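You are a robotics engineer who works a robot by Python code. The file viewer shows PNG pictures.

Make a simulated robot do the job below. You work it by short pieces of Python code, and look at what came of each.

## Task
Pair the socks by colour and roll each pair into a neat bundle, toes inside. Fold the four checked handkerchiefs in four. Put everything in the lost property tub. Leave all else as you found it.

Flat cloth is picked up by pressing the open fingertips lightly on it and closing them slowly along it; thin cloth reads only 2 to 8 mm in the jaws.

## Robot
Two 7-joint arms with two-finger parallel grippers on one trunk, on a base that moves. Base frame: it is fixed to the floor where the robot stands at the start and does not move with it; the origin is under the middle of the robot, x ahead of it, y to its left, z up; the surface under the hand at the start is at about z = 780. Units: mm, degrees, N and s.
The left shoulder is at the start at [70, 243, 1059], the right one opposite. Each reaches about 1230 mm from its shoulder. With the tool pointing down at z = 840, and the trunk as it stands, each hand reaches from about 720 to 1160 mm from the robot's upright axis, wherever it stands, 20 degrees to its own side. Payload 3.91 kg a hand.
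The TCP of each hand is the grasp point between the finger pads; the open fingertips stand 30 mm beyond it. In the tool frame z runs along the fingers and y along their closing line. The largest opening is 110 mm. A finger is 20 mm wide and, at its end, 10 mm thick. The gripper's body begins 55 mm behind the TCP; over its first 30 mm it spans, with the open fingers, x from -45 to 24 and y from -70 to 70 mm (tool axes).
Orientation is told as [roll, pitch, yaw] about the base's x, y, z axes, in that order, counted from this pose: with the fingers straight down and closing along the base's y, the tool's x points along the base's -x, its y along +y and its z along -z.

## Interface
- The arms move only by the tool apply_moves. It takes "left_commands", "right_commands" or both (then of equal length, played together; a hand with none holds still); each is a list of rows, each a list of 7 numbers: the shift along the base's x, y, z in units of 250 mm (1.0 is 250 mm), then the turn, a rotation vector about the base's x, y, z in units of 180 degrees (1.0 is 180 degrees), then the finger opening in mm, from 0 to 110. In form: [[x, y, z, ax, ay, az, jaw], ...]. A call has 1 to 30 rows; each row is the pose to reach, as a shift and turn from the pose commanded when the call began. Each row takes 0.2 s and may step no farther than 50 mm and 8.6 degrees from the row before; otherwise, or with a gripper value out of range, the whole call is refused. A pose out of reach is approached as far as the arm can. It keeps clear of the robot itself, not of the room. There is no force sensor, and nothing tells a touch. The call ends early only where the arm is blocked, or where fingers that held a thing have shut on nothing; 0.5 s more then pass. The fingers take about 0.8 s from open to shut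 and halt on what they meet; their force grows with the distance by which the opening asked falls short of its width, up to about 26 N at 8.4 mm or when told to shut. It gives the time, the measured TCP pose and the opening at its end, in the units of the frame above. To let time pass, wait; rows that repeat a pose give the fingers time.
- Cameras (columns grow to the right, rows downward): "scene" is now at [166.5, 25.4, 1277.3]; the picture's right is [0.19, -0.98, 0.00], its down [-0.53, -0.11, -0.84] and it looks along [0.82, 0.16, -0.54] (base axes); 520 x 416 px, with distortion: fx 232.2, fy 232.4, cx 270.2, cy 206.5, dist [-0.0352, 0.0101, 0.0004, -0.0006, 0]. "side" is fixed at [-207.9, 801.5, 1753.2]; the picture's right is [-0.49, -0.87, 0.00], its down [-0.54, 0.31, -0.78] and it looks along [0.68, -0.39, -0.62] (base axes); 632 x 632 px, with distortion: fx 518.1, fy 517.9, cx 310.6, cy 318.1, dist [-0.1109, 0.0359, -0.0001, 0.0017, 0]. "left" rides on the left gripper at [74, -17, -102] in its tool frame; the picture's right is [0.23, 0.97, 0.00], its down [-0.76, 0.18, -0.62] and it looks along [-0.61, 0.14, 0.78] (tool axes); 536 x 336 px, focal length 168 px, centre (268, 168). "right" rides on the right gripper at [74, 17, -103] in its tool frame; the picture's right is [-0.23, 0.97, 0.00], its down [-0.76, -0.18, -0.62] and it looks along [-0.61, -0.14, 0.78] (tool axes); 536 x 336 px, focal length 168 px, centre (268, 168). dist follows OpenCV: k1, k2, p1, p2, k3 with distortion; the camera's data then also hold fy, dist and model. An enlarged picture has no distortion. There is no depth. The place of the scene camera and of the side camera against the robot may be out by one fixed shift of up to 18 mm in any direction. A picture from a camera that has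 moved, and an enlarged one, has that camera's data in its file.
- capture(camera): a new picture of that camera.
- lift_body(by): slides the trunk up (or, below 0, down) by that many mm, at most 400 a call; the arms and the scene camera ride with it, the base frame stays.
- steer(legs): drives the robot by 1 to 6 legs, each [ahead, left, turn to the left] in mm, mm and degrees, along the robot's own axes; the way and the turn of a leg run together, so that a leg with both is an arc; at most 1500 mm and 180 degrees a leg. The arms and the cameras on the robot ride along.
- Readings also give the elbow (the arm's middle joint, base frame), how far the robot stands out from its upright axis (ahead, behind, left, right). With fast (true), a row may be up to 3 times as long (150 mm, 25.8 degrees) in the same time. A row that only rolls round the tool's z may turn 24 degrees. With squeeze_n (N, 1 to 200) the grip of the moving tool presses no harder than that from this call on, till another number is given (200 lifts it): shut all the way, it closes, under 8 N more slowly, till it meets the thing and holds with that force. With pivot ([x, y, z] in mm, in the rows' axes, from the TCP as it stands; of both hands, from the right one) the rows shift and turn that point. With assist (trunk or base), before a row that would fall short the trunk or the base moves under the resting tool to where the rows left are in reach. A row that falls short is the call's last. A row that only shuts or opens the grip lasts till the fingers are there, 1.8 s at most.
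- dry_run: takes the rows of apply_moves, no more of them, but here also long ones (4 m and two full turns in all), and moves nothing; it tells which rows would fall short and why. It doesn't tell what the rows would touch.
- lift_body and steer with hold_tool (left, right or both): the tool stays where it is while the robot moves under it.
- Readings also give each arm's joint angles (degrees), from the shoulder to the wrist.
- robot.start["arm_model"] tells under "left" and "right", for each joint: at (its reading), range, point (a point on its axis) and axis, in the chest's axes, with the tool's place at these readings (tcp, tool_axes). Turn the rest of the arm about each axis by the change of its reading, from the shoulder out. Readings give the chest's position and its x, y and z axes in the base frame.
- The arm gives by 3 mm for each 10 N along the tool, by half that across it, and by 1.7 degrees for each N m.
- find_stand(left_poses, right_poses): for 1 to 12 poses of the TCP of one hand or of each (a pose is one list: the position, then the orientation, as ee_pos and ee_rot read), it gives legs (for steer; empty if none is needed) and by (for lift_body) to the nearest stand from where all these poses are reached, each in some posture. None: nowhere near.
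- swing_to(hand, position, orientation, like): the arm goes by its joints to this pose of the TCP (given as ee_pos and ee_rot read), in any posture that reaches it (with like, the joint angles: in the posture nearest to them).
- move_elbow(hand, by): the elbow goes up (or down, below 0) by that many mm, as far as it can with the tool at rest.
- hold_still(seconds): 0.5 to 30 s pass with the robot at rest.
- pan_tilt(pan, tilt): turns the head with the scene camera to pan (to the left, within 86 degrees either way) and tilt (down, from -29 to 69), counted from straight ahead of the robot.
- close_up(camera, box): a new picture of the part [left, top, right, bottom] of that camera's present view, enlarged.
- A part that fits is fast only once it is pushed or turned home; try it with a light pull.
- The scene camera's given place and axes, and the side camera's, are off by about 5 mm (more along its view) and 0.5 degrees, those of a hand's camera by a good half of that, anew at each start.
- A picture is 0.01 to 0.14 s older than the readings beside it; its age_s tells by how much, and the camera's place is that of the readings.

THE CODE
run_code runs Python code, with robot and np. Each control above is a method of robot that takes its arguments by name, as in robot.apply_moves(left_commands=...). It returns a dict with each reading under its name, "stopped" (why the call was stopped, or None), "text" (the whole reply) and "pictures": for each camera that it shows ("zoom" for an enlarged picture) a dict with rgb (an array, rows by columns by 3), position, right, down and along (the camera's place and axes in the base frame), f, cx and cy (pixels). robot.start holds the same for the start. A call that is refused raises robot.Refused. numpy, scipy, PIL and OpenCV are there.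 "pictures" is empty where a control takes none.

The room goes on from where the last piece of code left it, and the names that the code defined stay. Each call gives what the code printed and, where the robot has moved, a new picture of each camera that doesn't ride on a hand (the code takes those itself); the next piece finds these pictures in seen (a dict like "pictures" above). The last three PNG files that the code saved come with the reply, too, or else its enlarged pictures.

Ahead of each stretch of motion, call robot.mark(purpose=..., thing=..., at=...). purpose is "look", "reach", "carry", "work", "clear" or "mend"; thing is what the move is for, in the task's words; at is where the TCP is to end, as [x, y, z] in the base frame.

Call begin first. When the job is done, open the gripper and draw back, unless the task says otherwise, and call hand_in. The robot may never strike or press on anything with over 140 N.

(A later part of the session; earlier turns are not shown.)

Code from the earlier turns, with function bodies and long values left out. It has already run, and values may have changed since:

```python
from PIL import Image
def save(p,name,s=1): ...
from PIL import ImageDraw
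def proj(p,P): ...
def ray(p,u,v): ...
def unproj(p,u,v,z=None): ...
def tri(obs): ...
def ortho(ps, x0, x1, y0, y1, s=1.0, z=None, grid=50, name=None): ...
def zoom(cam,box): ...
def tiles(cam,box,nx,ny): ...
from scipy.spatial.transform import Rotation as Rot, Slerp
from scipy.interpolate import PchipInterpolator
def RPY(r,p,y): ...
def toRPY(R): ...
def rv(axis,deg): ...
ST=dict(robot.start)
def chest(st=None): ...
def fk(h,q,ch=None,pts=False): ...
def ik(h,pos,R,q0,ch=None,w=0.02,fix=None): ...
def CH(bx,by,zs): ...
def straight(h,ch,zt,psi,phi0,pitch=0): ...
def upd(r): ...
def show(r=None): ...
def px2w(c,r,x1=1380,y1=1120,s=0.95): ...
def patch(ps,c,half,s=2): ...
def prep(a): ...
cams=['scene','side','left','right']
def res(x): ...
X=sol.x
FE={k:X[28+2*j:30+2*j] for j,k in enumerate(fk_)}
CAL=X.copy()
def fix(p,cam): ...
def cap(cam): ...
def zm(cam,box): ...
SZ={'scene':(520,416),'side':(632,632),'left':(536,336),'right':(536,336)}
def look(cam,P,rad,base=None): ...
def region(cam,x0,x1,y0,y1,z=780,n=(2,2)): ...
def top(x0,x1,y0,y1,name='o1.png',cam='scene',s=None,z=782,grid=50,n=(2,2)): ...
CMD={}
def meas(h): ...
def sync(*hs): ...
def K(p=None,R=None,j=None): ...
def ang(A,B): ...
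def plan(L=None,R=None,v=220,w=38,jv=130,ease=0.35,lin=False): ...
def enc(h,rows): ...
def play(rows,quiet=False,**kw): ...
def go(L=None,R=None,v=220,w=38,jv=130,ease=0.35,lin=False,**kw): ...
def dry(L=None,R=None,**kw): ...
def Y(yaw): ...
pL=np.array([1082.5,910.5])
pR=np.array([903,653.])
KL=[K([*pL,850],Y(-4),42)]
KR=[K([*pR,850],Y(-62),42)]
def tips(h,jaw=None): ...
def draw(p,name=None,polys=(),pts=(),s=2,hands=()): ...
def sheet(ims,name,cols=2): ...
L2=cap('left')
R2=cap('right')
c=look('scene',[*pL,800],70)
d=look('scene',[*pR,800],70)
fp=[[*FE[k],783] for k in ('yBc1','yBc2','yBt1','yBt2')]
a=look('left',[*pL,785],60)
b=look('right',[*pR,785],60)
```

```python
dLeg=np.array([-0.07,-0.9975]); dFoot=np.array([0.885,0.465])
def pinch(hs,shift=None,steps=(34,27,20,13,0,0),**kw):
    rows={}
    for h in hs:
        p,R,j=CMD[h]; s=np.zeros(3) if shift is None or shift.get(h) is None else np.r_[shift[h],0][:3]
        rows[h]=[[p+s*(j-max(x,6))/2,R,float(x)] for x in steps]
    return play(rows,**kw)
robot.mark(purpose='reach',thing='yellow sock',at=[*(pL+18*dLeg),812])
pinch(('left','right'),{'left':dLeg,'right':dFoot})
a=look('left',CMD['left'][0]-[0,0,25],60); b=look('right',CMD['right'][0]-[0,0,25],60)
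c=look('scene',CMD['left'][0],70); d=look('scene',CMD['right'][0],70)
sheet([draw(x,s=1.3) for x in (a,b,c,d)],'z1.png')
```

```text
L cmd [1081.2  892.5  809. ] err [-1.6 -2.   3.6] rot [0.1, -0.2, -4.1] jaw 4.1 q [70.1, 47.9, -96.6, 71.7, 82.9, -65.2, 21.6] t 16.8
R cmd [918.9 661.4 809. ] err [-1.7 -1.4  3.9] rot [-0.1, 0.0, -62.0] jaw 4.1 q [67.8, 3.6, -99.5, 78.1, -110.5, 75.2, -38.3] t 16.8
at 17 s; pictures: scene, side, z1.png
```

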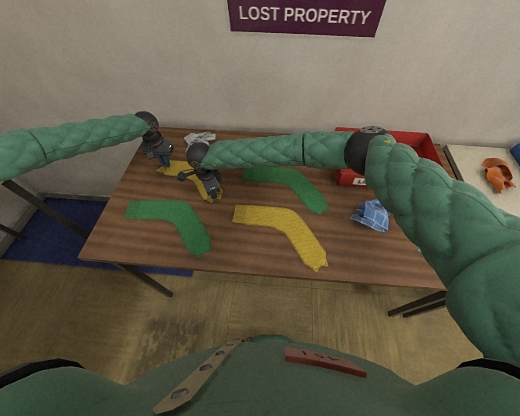

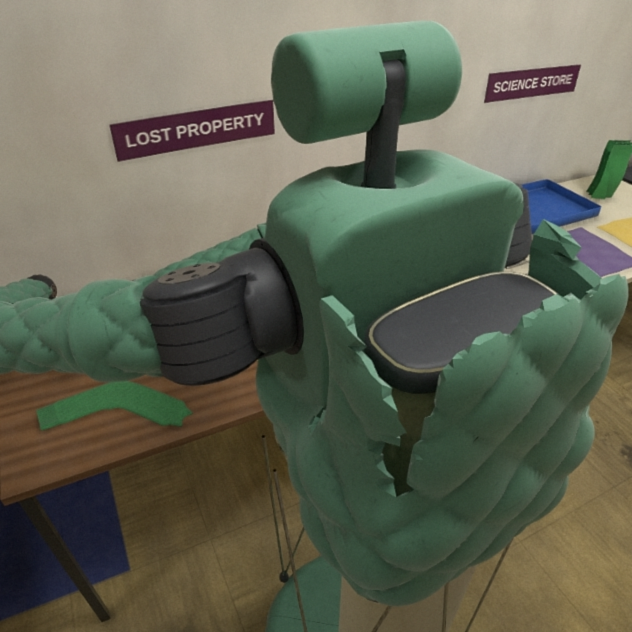

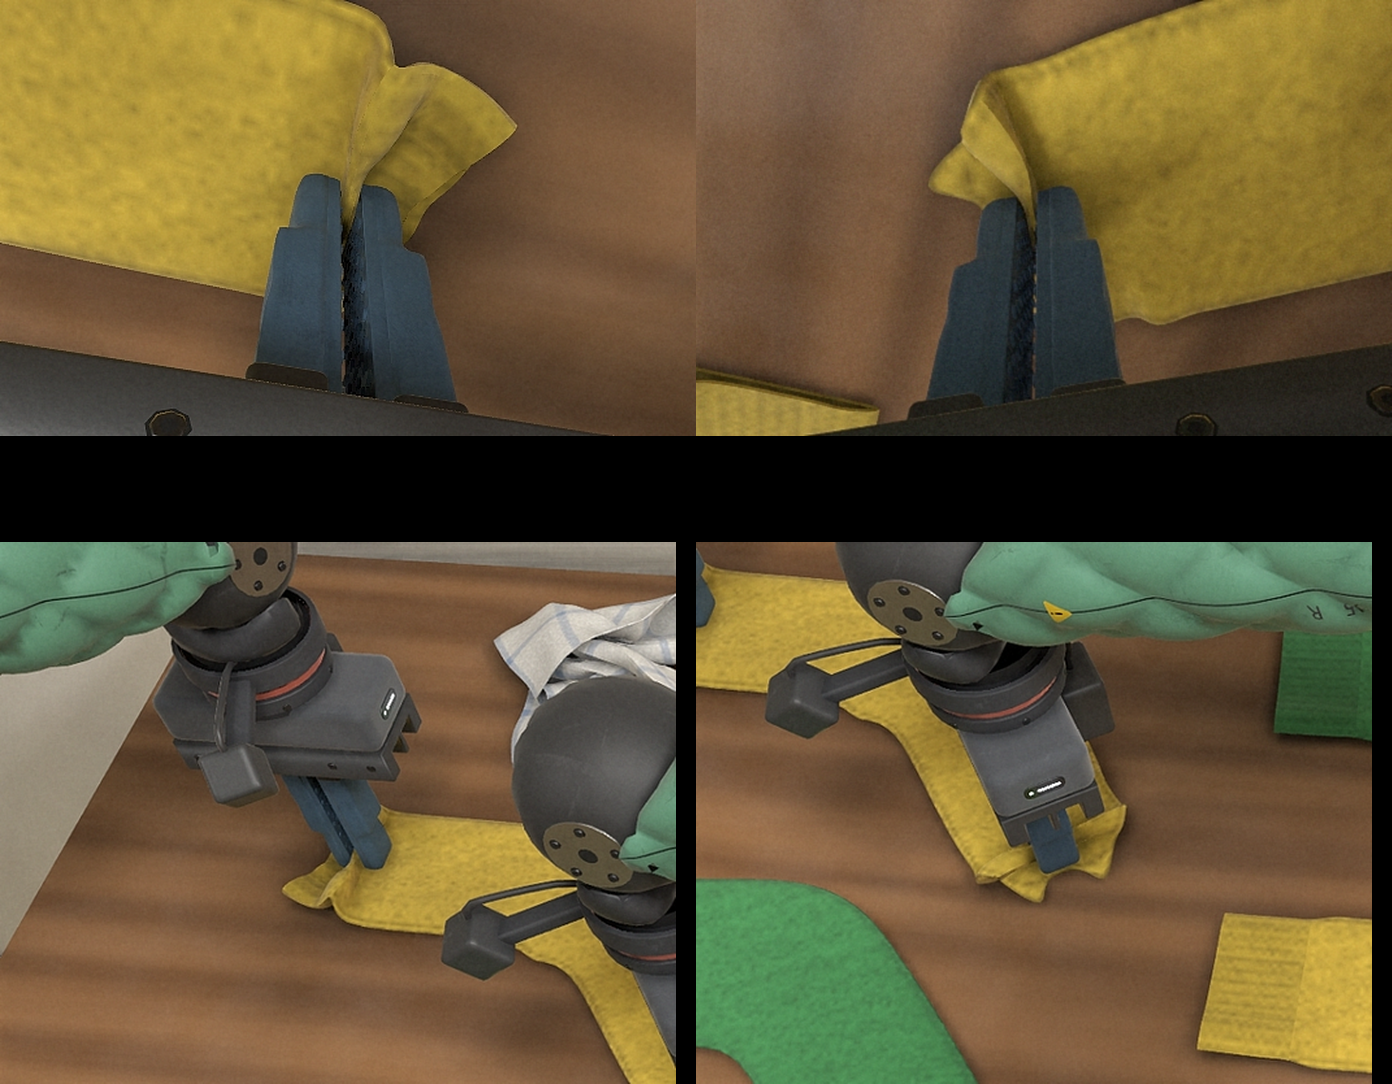

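```python
gL=CMD['left'][0].copy(); gR=CMD['right'][0].copy()
nH=np.array([0.82,-0.572,0]); up=np.array([0,0,1.])
SH=np.array([-237.2,-374.5,0])
robot.mark(purpose='carry',thing='yellow sock',at=list(map(float,gL+SH+[0,0,8])))
o1=up*70+nH*15; o2=up*135+nH*45+SH*0.12
go([K(gL+o1),K(gL+o2)],[K(gR+o1),K(gR+o2)],v=150)
a=cap('left'); b=cap('right'); c=look('scene',(CMD['left'][0]+CMD['right'][0])/2-[0,0,60],200)
sheet([draw(x,s=1.3) for x in (a,b,c)],'z1.png')
```

```text
L cmd [1089.7  821.9  944. ] err [-1.4 -2.8  2.4] rot [0.0, -0.1, -4.0] jaw 3.7 q [78.7, 48.6, -95.6, 81.9, 83.8, -74.6, 30.0] t 19.5
R cmd [927.4 590.7 944. ] err [-1.3 -1.3  2. ] rot [-0.1, -0.1, -62.1] jaw 4.1 q [75.5, 12.9, -95.3, 92.1, -105.2, 82.0, -36.4] t 19.5
at 20 s; pictures: scene, side, z1.png
```

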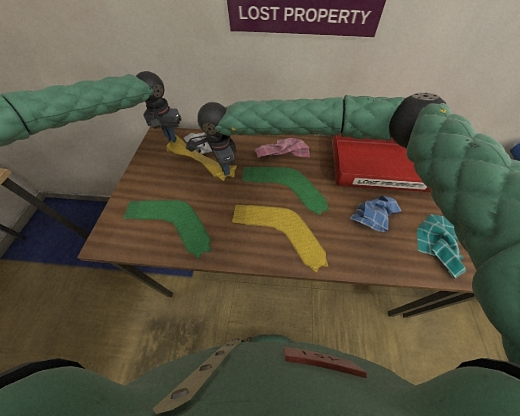

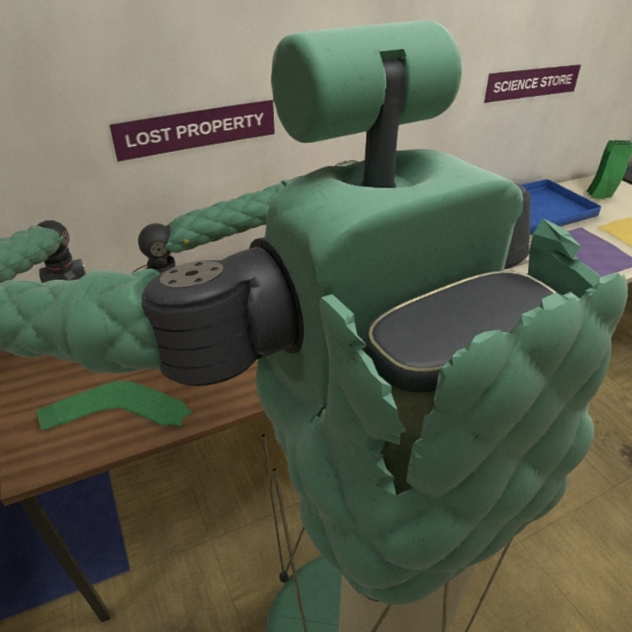

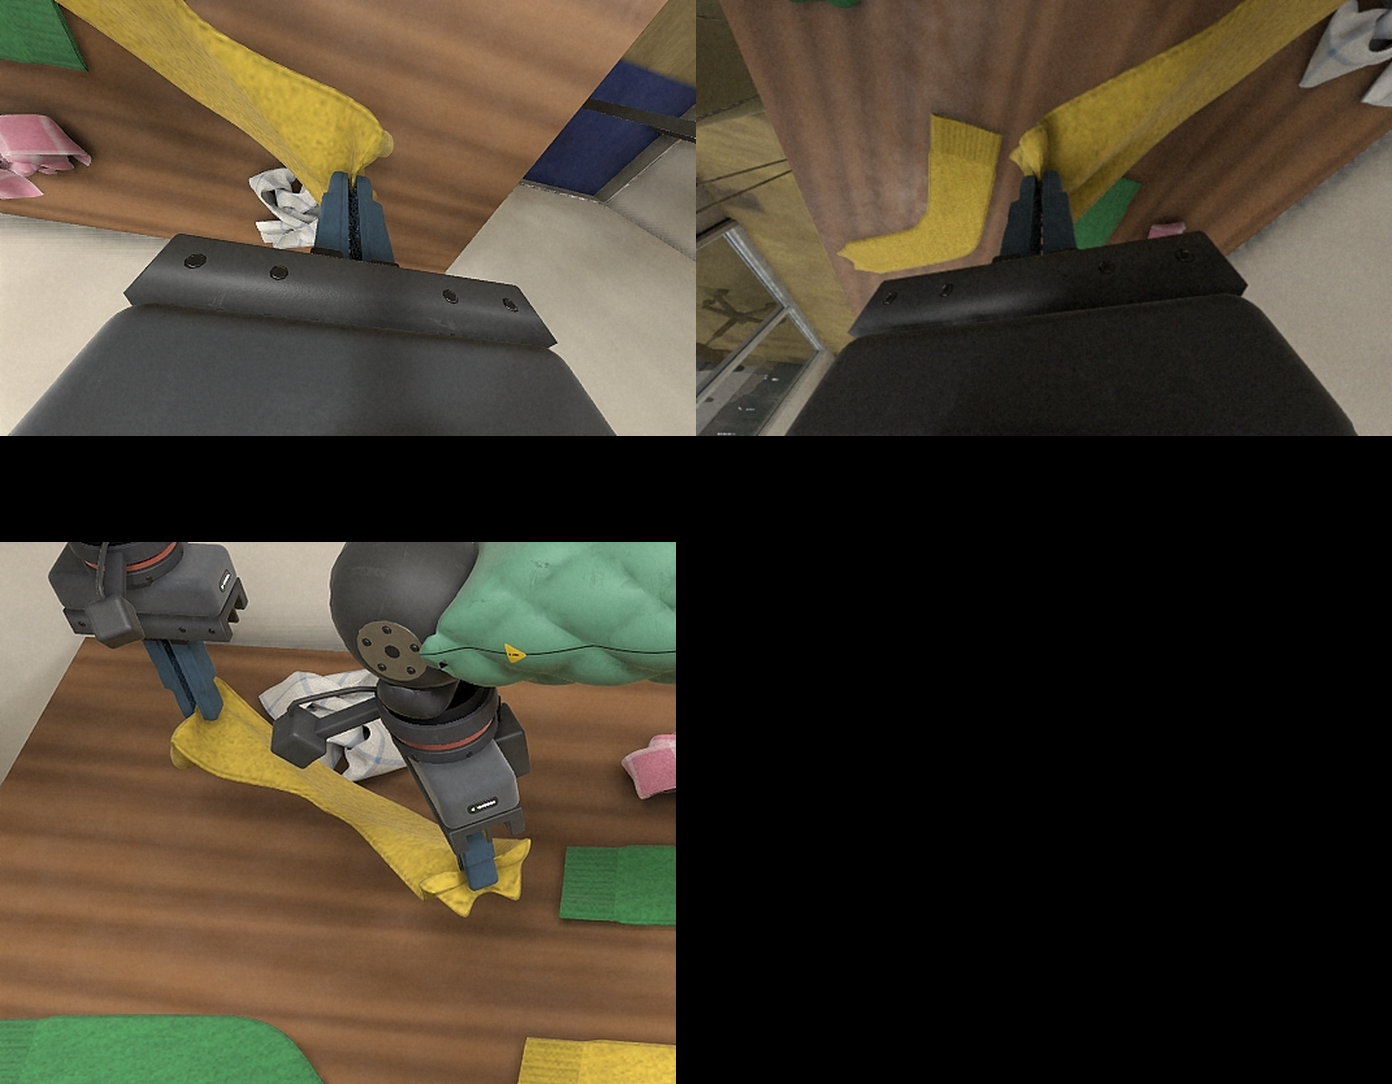

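```python
o1=SH*0.85+up*135+nH*55; o2=SH+up*108+nH*55
go([K(gL+o1),K(gL+o2)],[K(gR+o1),K(gR+o2)],v=180)
a=cap('left'); b=cap('right'); c=look('scene',(CMD['left'][0]+CMD['right'][0])/2-[0,0,80],220)
sheet([draw(x,s=1.3) for x in (a,b,c)],'z1.png')
```

```text
L cmd [889.1 486.6 917. ] err [-1.6 -1.6  2.5] rot [0.1, -0.1, -4.0] jaw 3.7 q [75.0, 34.6, -99.0, 108.5, 71.7, -77.6, 72.5] t 23.4
R cmd [726.8 255.4 917. ] err [-1.  -1.5  1.5] rot [0.0, 0.0, -62.1] jaw 4.1 q [71.0, 52.7, -102.2, 131.1, -117.7, 77.7, -34.7] t 23.4
at 24 s; pictures: scene, side, z1.png
```

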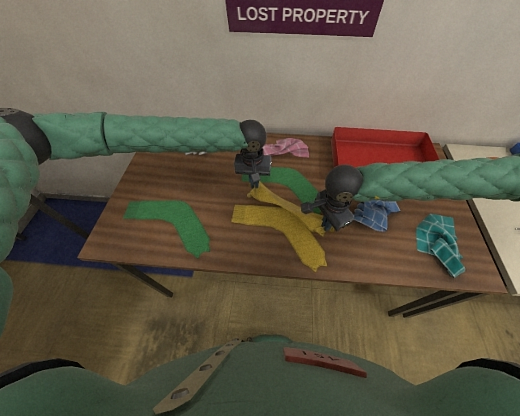

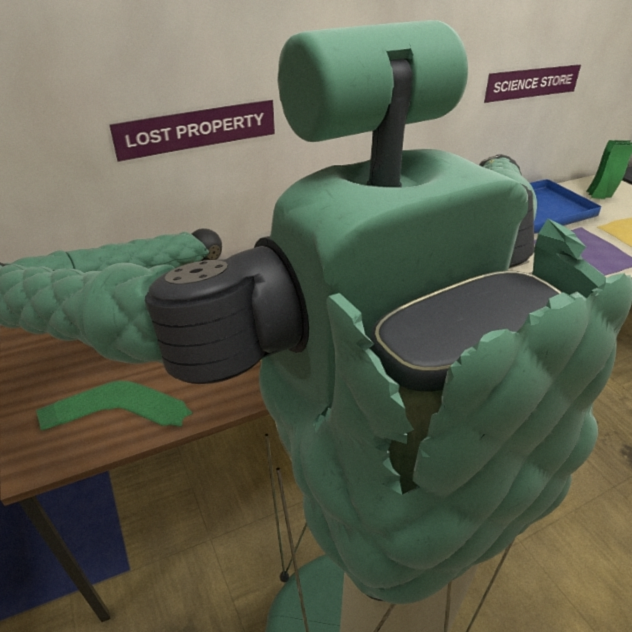

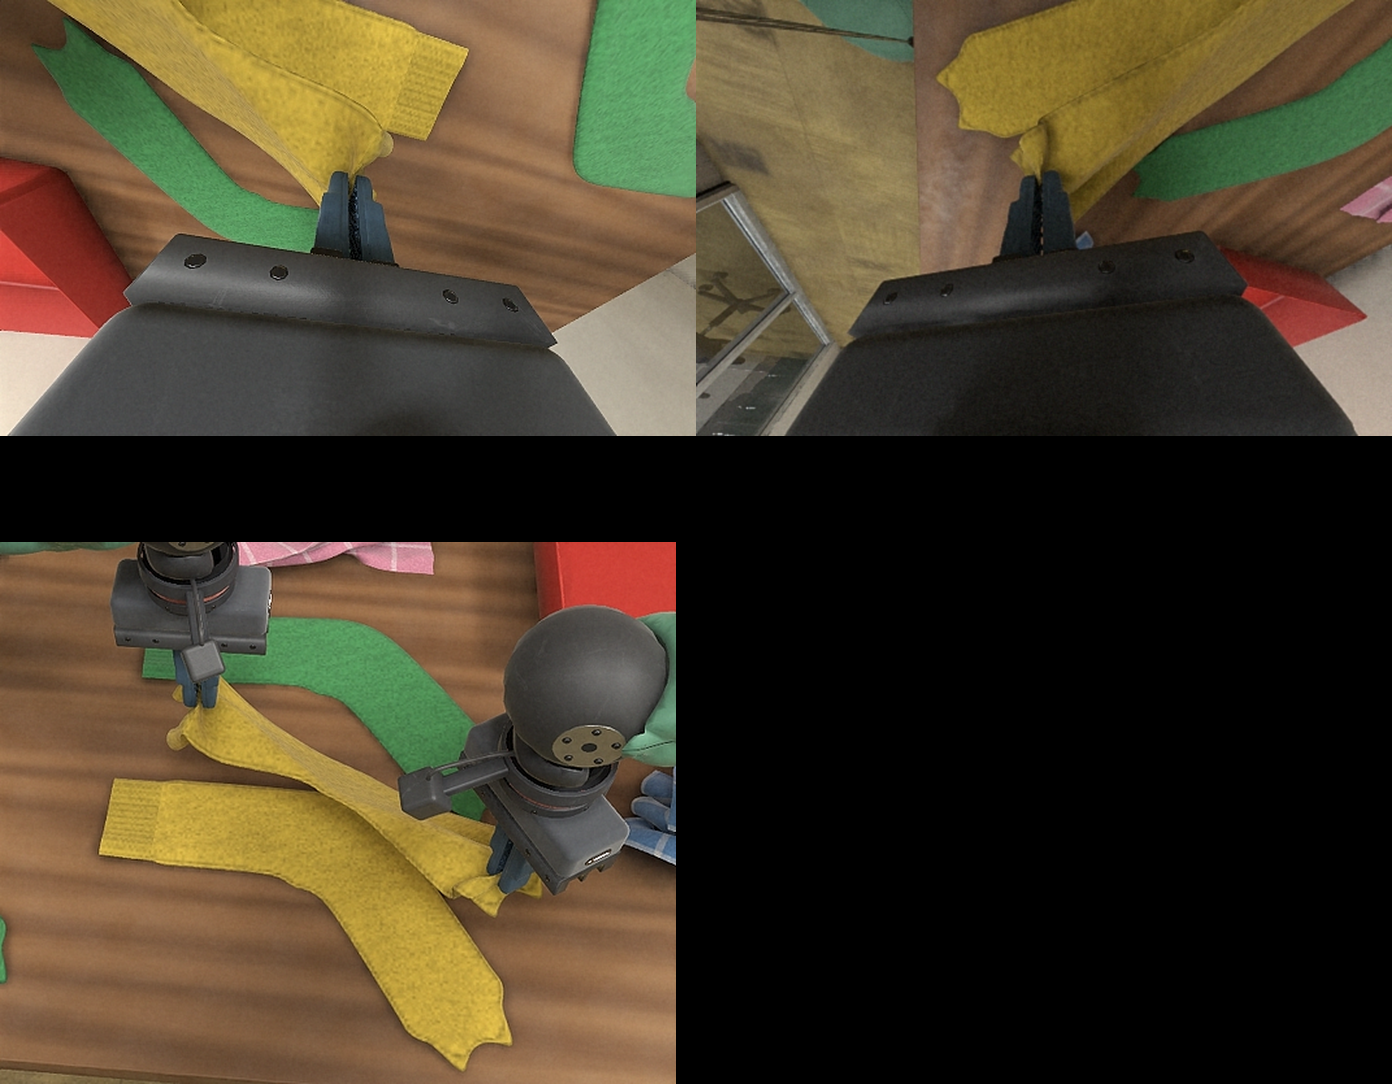

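```python
os_=[SH+up*(5+115*np.sin(np.radians(t)))+nH*115*(1-np.cos(np.radians(t))) for t in (45,30,15,0)]
go([K(gL+o) for o in os_],[K(gR+o) for o in os_],v=90)
ps=top(580,920,190,620)
a=cap('left'); b=cap('right'); sheet([draw(x,s=1.3) for x in (a,b)],'z1.png')
```

```text
L cmd [844. 518. 814.] err [-1.4 -1.2  3.1] rot [0.1, -0.1, -4.0] jaw 3.7 q [68.2, 36.9, -103.1, 108.4, 63.4, -71.8, 73.5] t 26.2
R cmd [681.7 286.9 814. ] err [-1.4 -1.   2.1] rot [-0.1, 0.0, -62.1] jaw 3.7 q [62.6, 47.2, -106.9, 127.2, -129.1, 74.1, -28.8] t 26.2
at 26 s; pictures: scene, side, o1.png, z1.png
```

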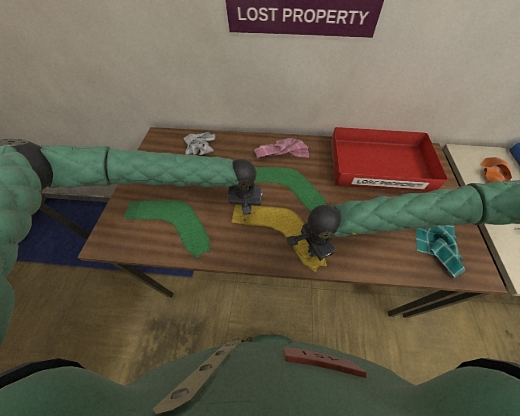

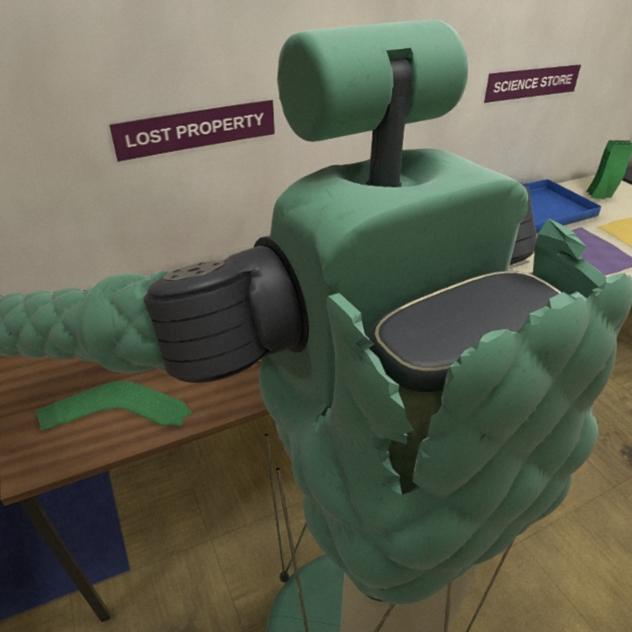

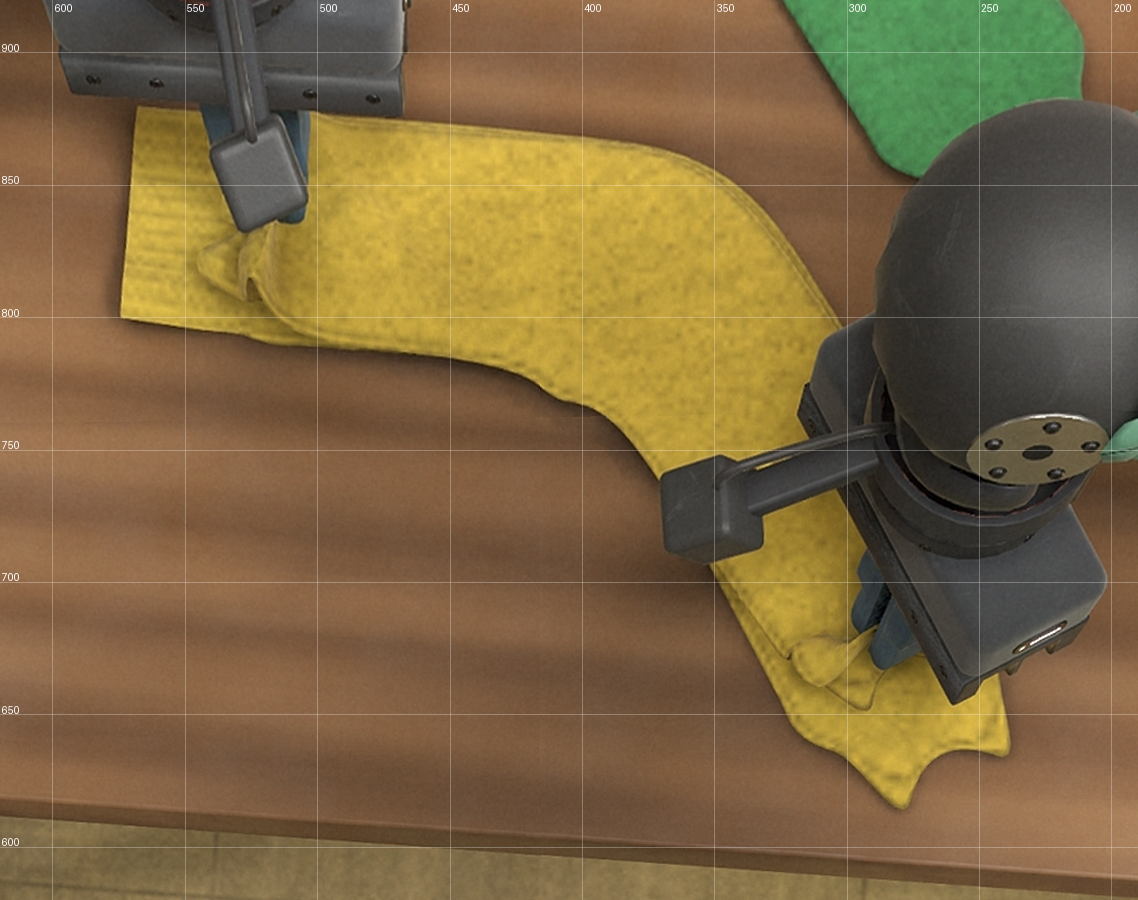

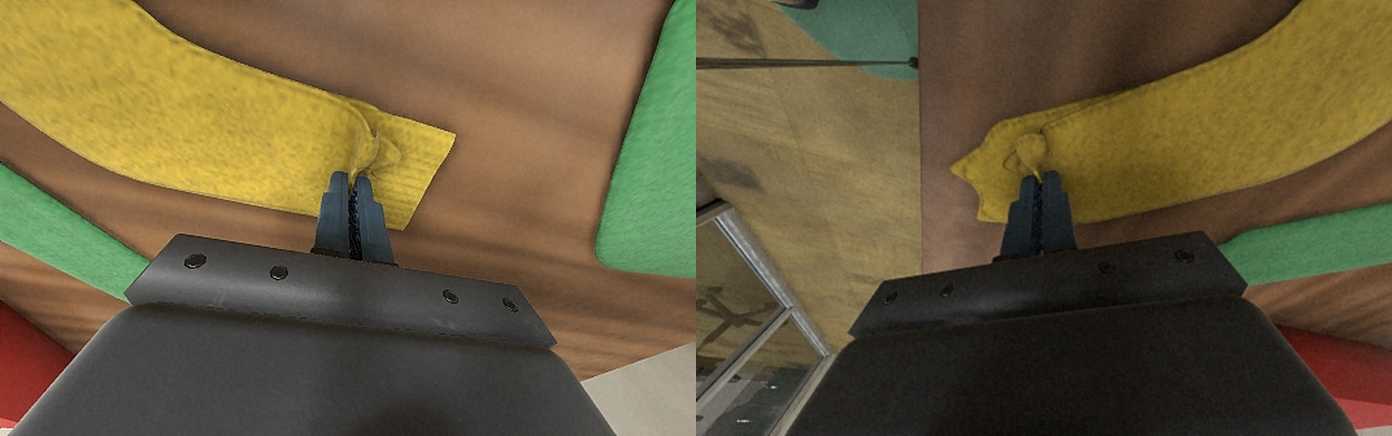

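```python
def unpinch(hs,shift,steps=(14,21,28,35,42),lift=0,**kw):
    rows={}
    for h in hs:
        p,R,j=CMD[h]; s=np.r_[shift[h],0][:3]
        rows[h]=[[p-s*(x-6)/2+up*lift*i/len(steps),R,float(x)] for i,x in enumerate(steps)]
    return play(rows,**kw)
robot.mark(purpose='clear',thing='yellow sock',at=[666,279,880])
unpinch(('left','right'),{'left':dLeg,'right':dFoot},lift=1.5)
go([K(CMD['left'][0]+up*12)],[K(CMD['right'][0]+[0,-15,65])],v=120)
ps=top(580,920,190,620)
a=look('left',CMD['left'][0]-[0,0,35],70); b=cap('right'); sheet([draw(x,s=1.3) for x in (a,b)],'z1.png')
```

```text
L cmd [845.3 536.  815.2] err [-1.8 -0.9  2.9] rot [0.2, 0.1, -3.9] jaw 41.8 q [68.3, 38.6, -103.0, 108.9, 63.7, -71.5, 72.1] t 27.7
R cmd [665.8 278.5 815.2] err [-1.4 -1.3  1.5] rot [0.3, 0.0, -62.1] jaw 41.8 q [61.9, 48.7, -107.4, 129.0, -130.9, 74.1, -28.1] t 27.7
L cmd [845.3 536.  827.2] err [-1.2 -1.   2.3] rot [0.2, 0.1, -3.9] jaw 41.8 q [69.3, 38.9, -103.1, 109.7, 64.4, -72.0, 72.4] t 29.1
R cmd [665.8 263.5 880.2] err [-1.1 -1.3  2. ] rot [0.3, 0.0, -62.1] jaw 41.8 q [66.5, 52.2, -105.7, 134.6, -125.8, 77.1, -28.7] t 29.1
at 29 s; pictures: scene, side, o1.png, z1.png
```

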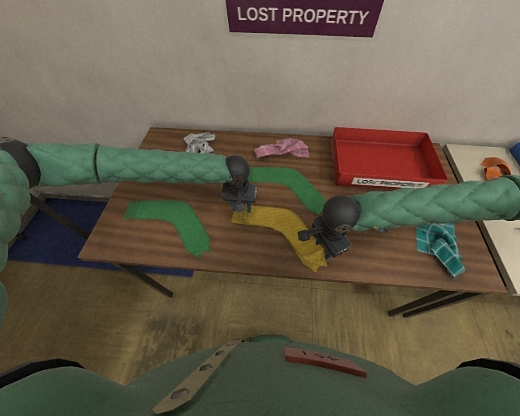

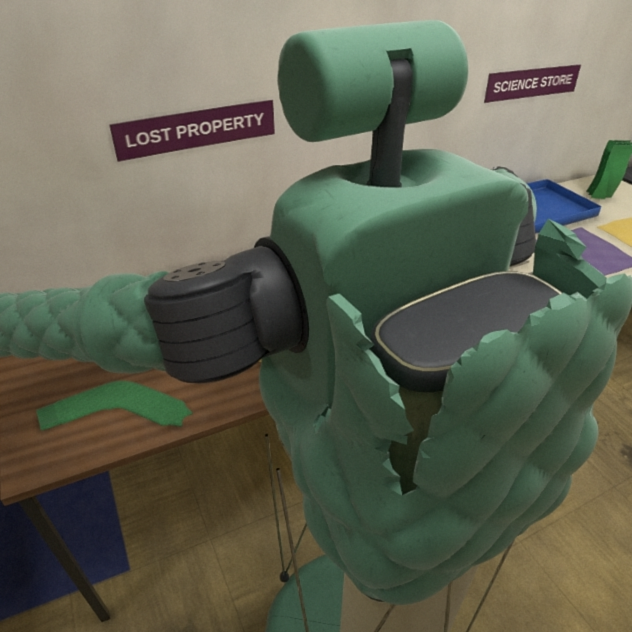

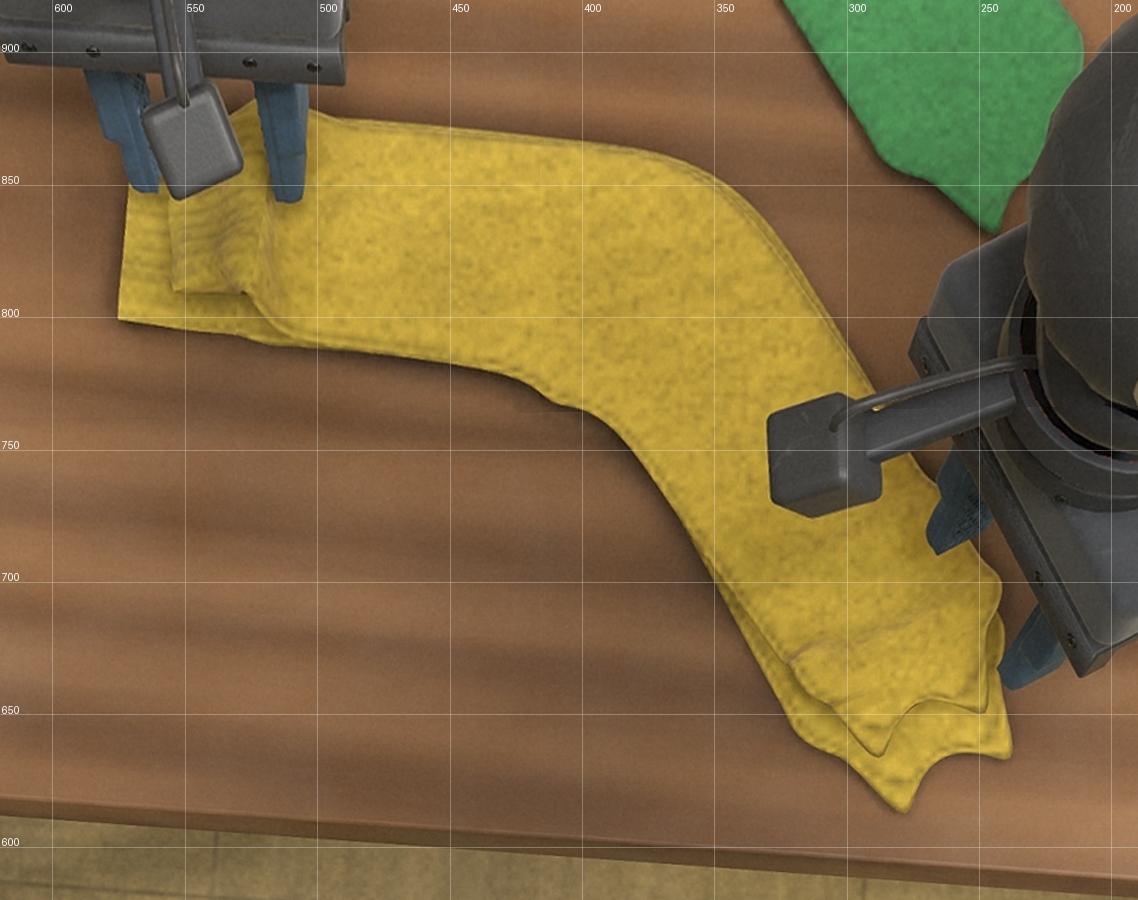

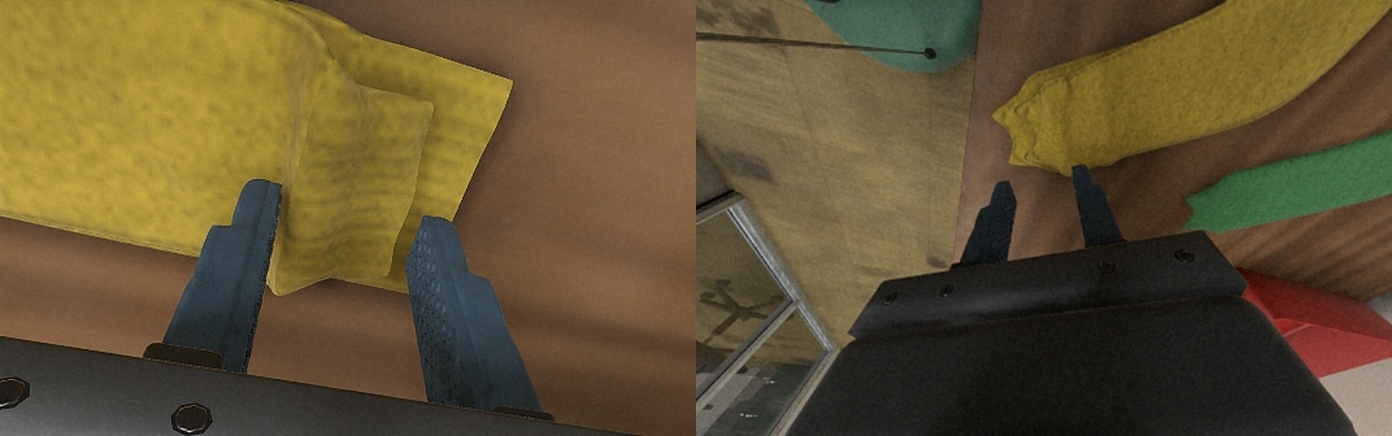

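```python
robot.mark(purpose='reach',thing='yellow pair of socks',at=[835,531,812])
Rl=rv([0,0,1],-4)@RPY(-2.5,0,0)
go([K([836,534,822],Rl,54),K([836,534,810])],v=50)
pinch(('left',),{'left':dLeg*0.6},steps=(46,38,30,22,14,0,0))
a=look('left',CMD['left'][0]-[0,0,25],60); c=look('scene',CMD['left'][0]-[0,0,25],70)
sheet([draw(x,s=1.4) for x in (a,c)],'z1.png')
```

```text
L cmd [836. 534. 810.] err [-1.5 -1.4  3.7] rot [-2.1, 0.0, -3.9] jaw 53.6 q [67.4, 39.4, -102.8, 109.7, 63.3, -69.5, 72.2] t 30.4
L cmd [835.  519.6 810. ] err [-1.  -0.9  3.9] rot [-2.2, -0.1, -4.1] jaw 7.0 q [67.1, 38.1, -102.4, 109.4, 63.1, -69.8, 72.9] t 31.8
at 32 s; pictures: scene, side, z1.png
```

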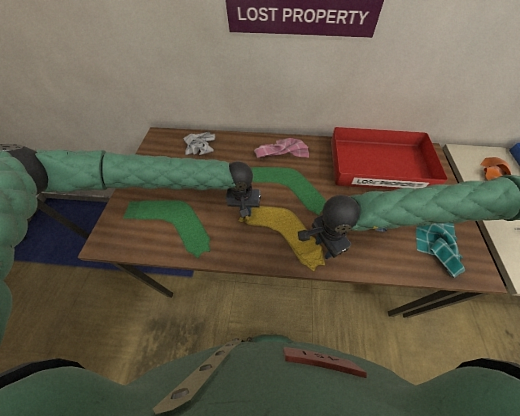

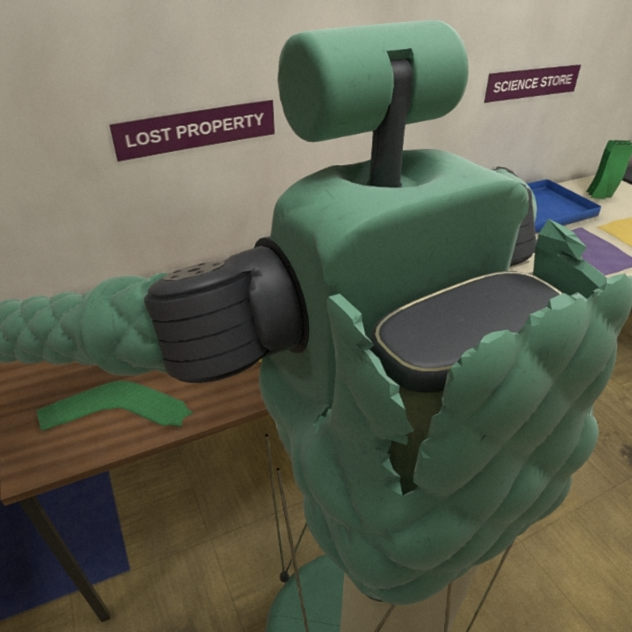

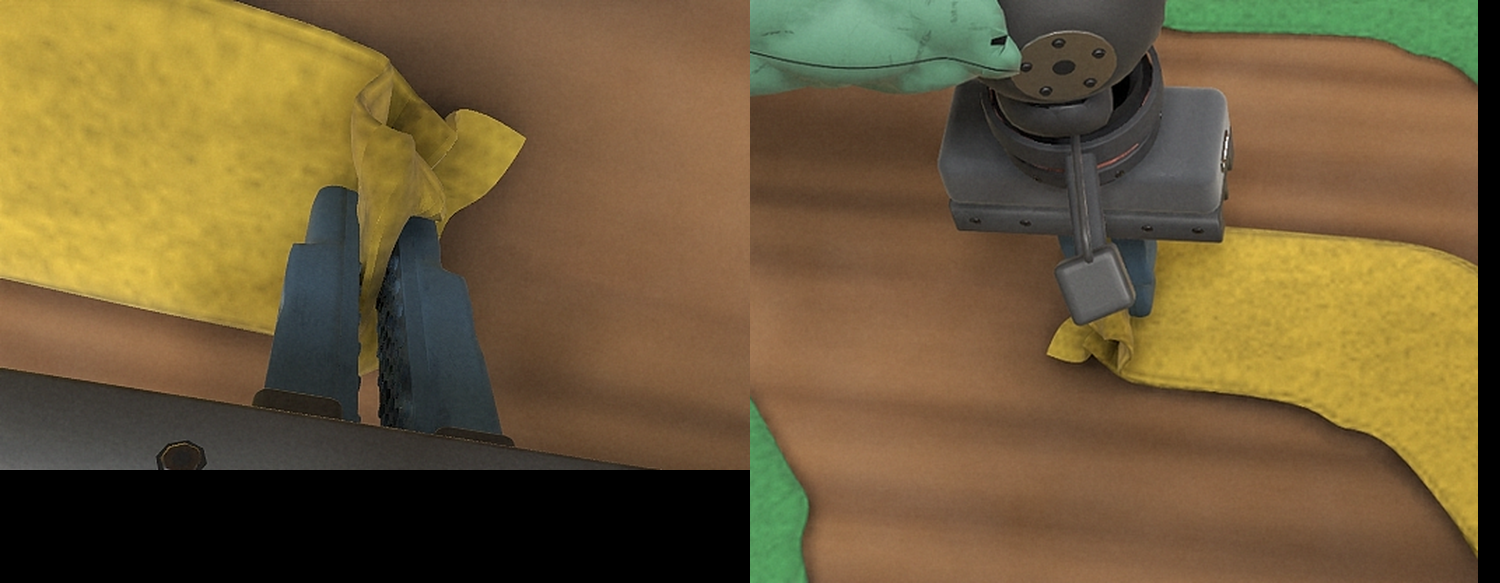

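```python
def chest(st=None):
    st=st or ST; c=np.array(st['chest position'],float); C=np.array(st['chest axes'],float).T
    return c+C@np.array([8.2,3.4,-0.2]), C@rv([0,1,0],0.46)@rv([1,0,0],-0.21)
for h in ('left','right'): print(fk(h,ST[h+'_joint angles'])[0]-meas(h)[0])
for psi,phi,pit in [(50,-75,25),(45,-80,25),(40,-80,25),(50,-75,15),(50,-75,35)]:
    q,e=straight('right',chest(),900,psi,phi,pit)
    p,R,P=fk('right',[*q,-160,0,-168],None,True); print(psi,phi,pit,q,round(e,1),'tcp',p,'elbow',P[3],'x',np.round(R[:,0],2).tolist(),'y',np.round(R[:,1],2).tolist())
robot.mark(purpose='carry',thing='yellow pair of socks',at=[880,440,1240])
KL=[K([838,490,900],Y(-4)),K([850,450,1060],Y(15)),K([880,440,1240],Y(45))]
go(KL,v=170)
a=cap('left'); b=cap('right'); c=look('scene',[850,420,1030],230)
sheet([draw(x,s=1.3) for x in (a,b,c)],'z1.png')
```

```text
[-0.7 -1.2  0.9]
[-0.6 -1.1  0.4]
50 -75 25 [ 39.   72.4 -77.3 116.4] 0.0 tcp [852.1 130.1 900.1] elbow [ 431.7 -321.7 1208.9] x [0.1, -0.58, -0.81] y [-0.81, 0.43, -0.4]
45 -80 25 [ 24.3  75.  -62.  116.4] 0.0 tcp [845.5  81.9 900.1] elbow [ 387.3 -331.5 1208.9] x [0.05, -0.58, -0.81] y [-0.77, 0.5, -0.4]
40 -80 25 [ 23.5  74.8 -58.9 112.4] 0.0 tcp [880.8  40.6 900.1] elbow [ 387.3 -331.1 1207.5] x [0.03, -0.61, -0.79] y [-0.72, 0.54, -0.44]
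50 -75 15 [ 21.1  61.8 -56.7 115.3] 0.0 tcp [866.2 207.7 900.1] elbow [ 420.3 -279.1 1101.1] x [0.09, -0.39, -0.92] y [-0.78, 0.55, -0.31]
50 -75 35 [  77.5   78.2 -120.   118.4] 0.0 tcp [818.8  63.9 900.1] elbow [ 436.6 -339.9 1308.8] x [0.09, -0.71, -0.7] y [-0.85, 0.32, -0.43]
L cmd [ 880.  440. 1240.] err [-1.2 -1.7  2.9] rot [0.2, 0.0, 45.1] jaw 7.0 q [91.5, 31.6, -82.5, 113.6, 94.1, -97.0, 126.8] t 35.3
at 36 s; pictures: scene, side, z1.png
```

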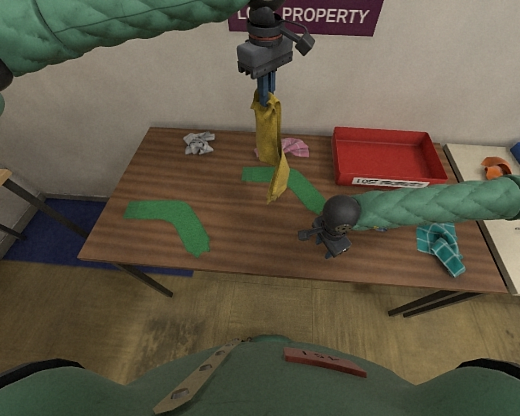

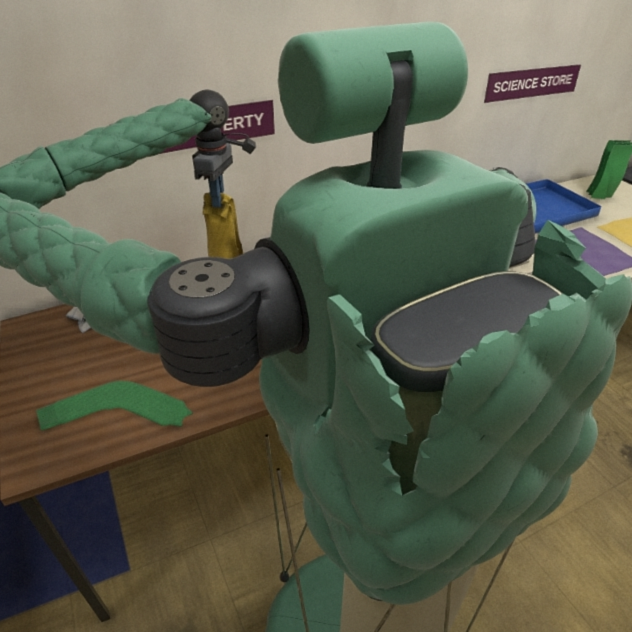

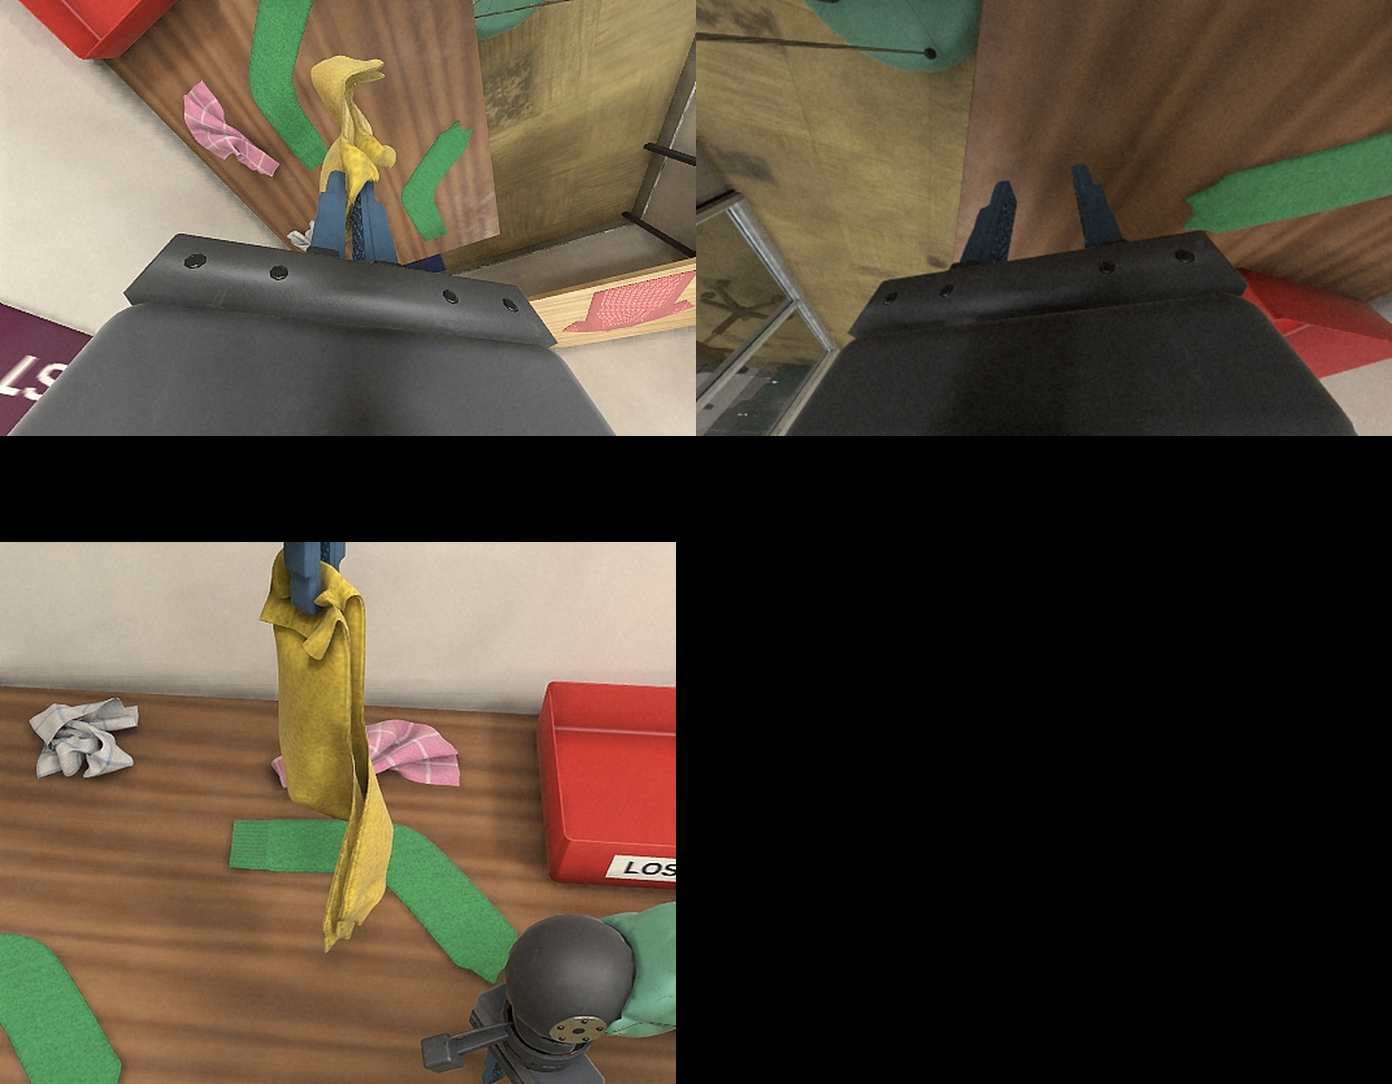

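```python
def gridim(p,name=None,s=2,step=50):
    im=Image.fromarray(p['rgb']).resize((int(p['rgb'].shape[1]*s),int(p['rgb'].shape[0]*s)),Image.LANCZOS)
    if name: im.save(name)
    return im
A=zm('left',[235,30,325,86]); B=zm('scene',[235,140,315,204]); C_=zm('side',[170,170,280,280])
gridim(A,'z1.png'); gridim(B,'z2.png'); gridim(C_,'z3.png',1)
```

```text
at 38 s; pictures: z1.png, z2.png, z3.png
```

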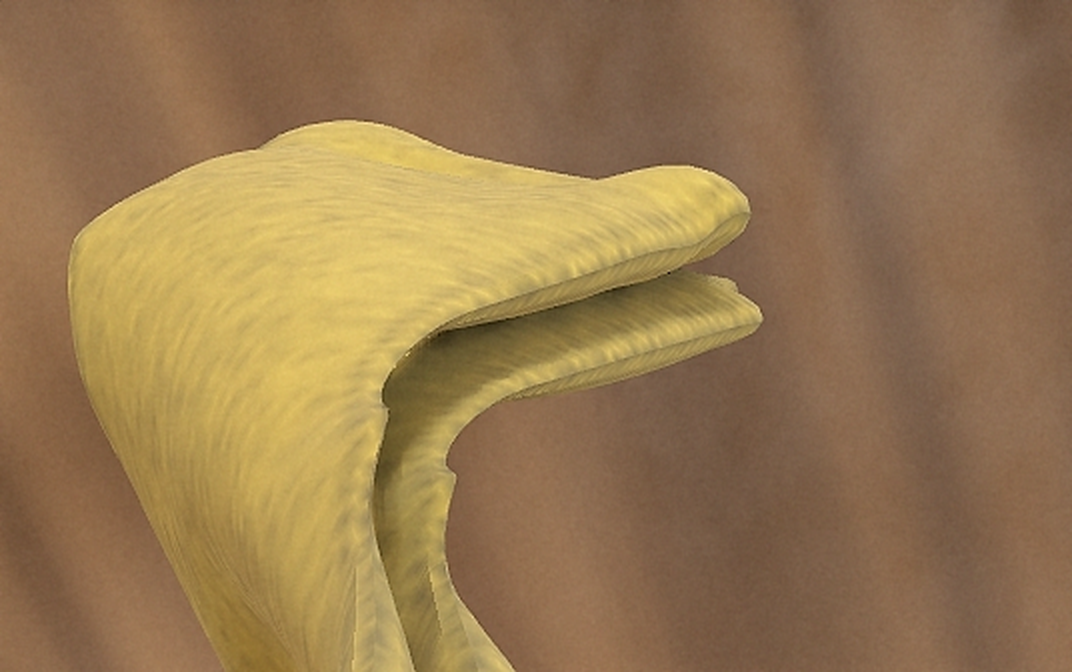

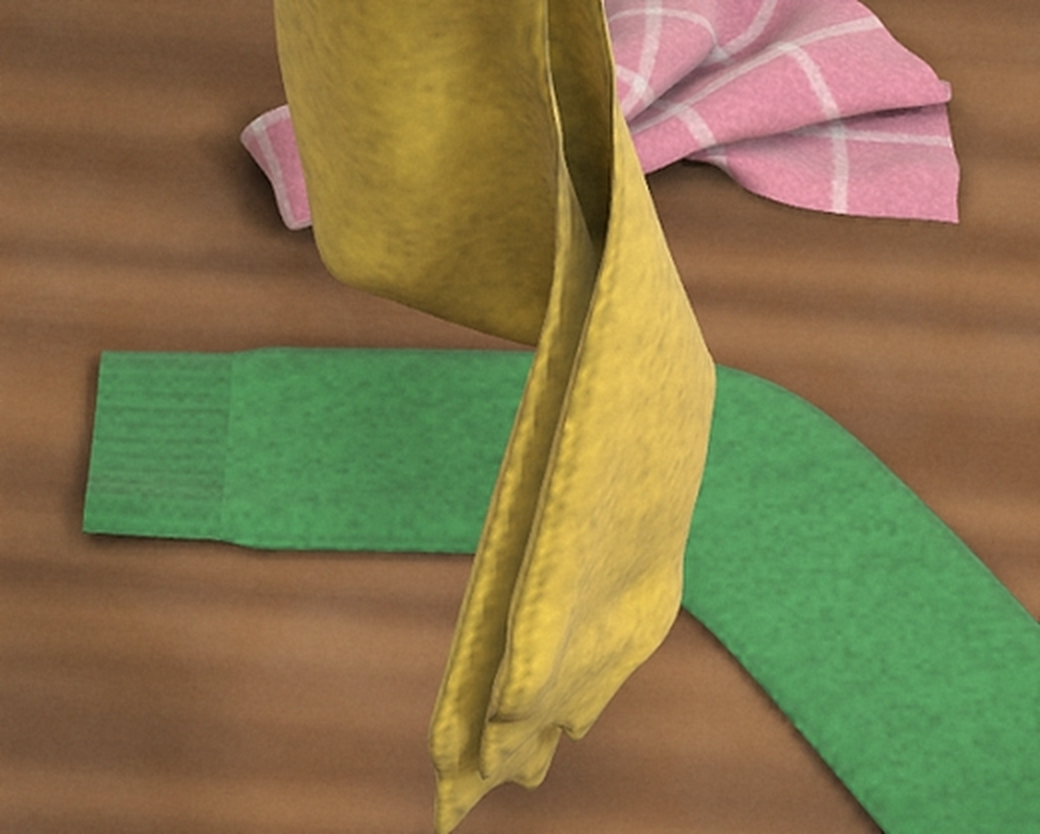

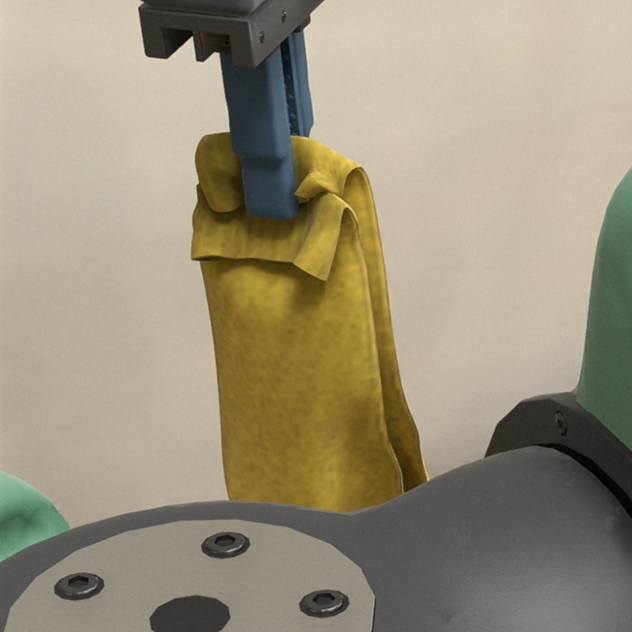

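```python
def T2(*obs,s=2):
    X,e=tri([(p,u/s,v/s) for p,u,v in obs]); return X,np.round(e,1)
print('inner shoulder lower',T2((A,762,317),(B,432,745)))
print('inner shoulder upper',T2((A,750,210),(B,495,712)))
print('inner tip lower',T2((A,735,283),(B,440,832)))
print('inner corner upper',T2((A,387,405),(B,612,200)))
print('inner corner lower',T2((A,453,473),(B,558,170)))
print('outer shoulder',T2((A,265,148),(B,680,615)))
print('outer tip',T2((A,345,122),(B,578,738)))
print('outer bulge',T2((A,75,245),(B,714,370)))
```

```text
inner shoulder lower (array([803.1, 435.7, 938.1]), array([0.1, 0.1]))
inner shoulder upper (array([800.4, 419.8, 955.6]), array([0.6, 0.6]))
inner tip lower (array([801.8, 433.9, 902. ]), array([0.1, 0.1]))
inner corner upper (array([ 855.9,  398.3, 1069. ]), array([2., 2.]))
inner corner lower (array([ 852.6,  408.6, 1080.3]), array([0.2, 0.2]))
outer shoulder (array([863.1, 372.1, 913.4]), array([0.3, 0.3]))
outer tip (array([851.1, 387.1, 873.4]), array([10.2, 10.2]))
outer bulge (array([890.5, 366.8, 977.2]), array([0.4, 0.4]))
at 38 s; pictures: none, as the robot has not moved
```

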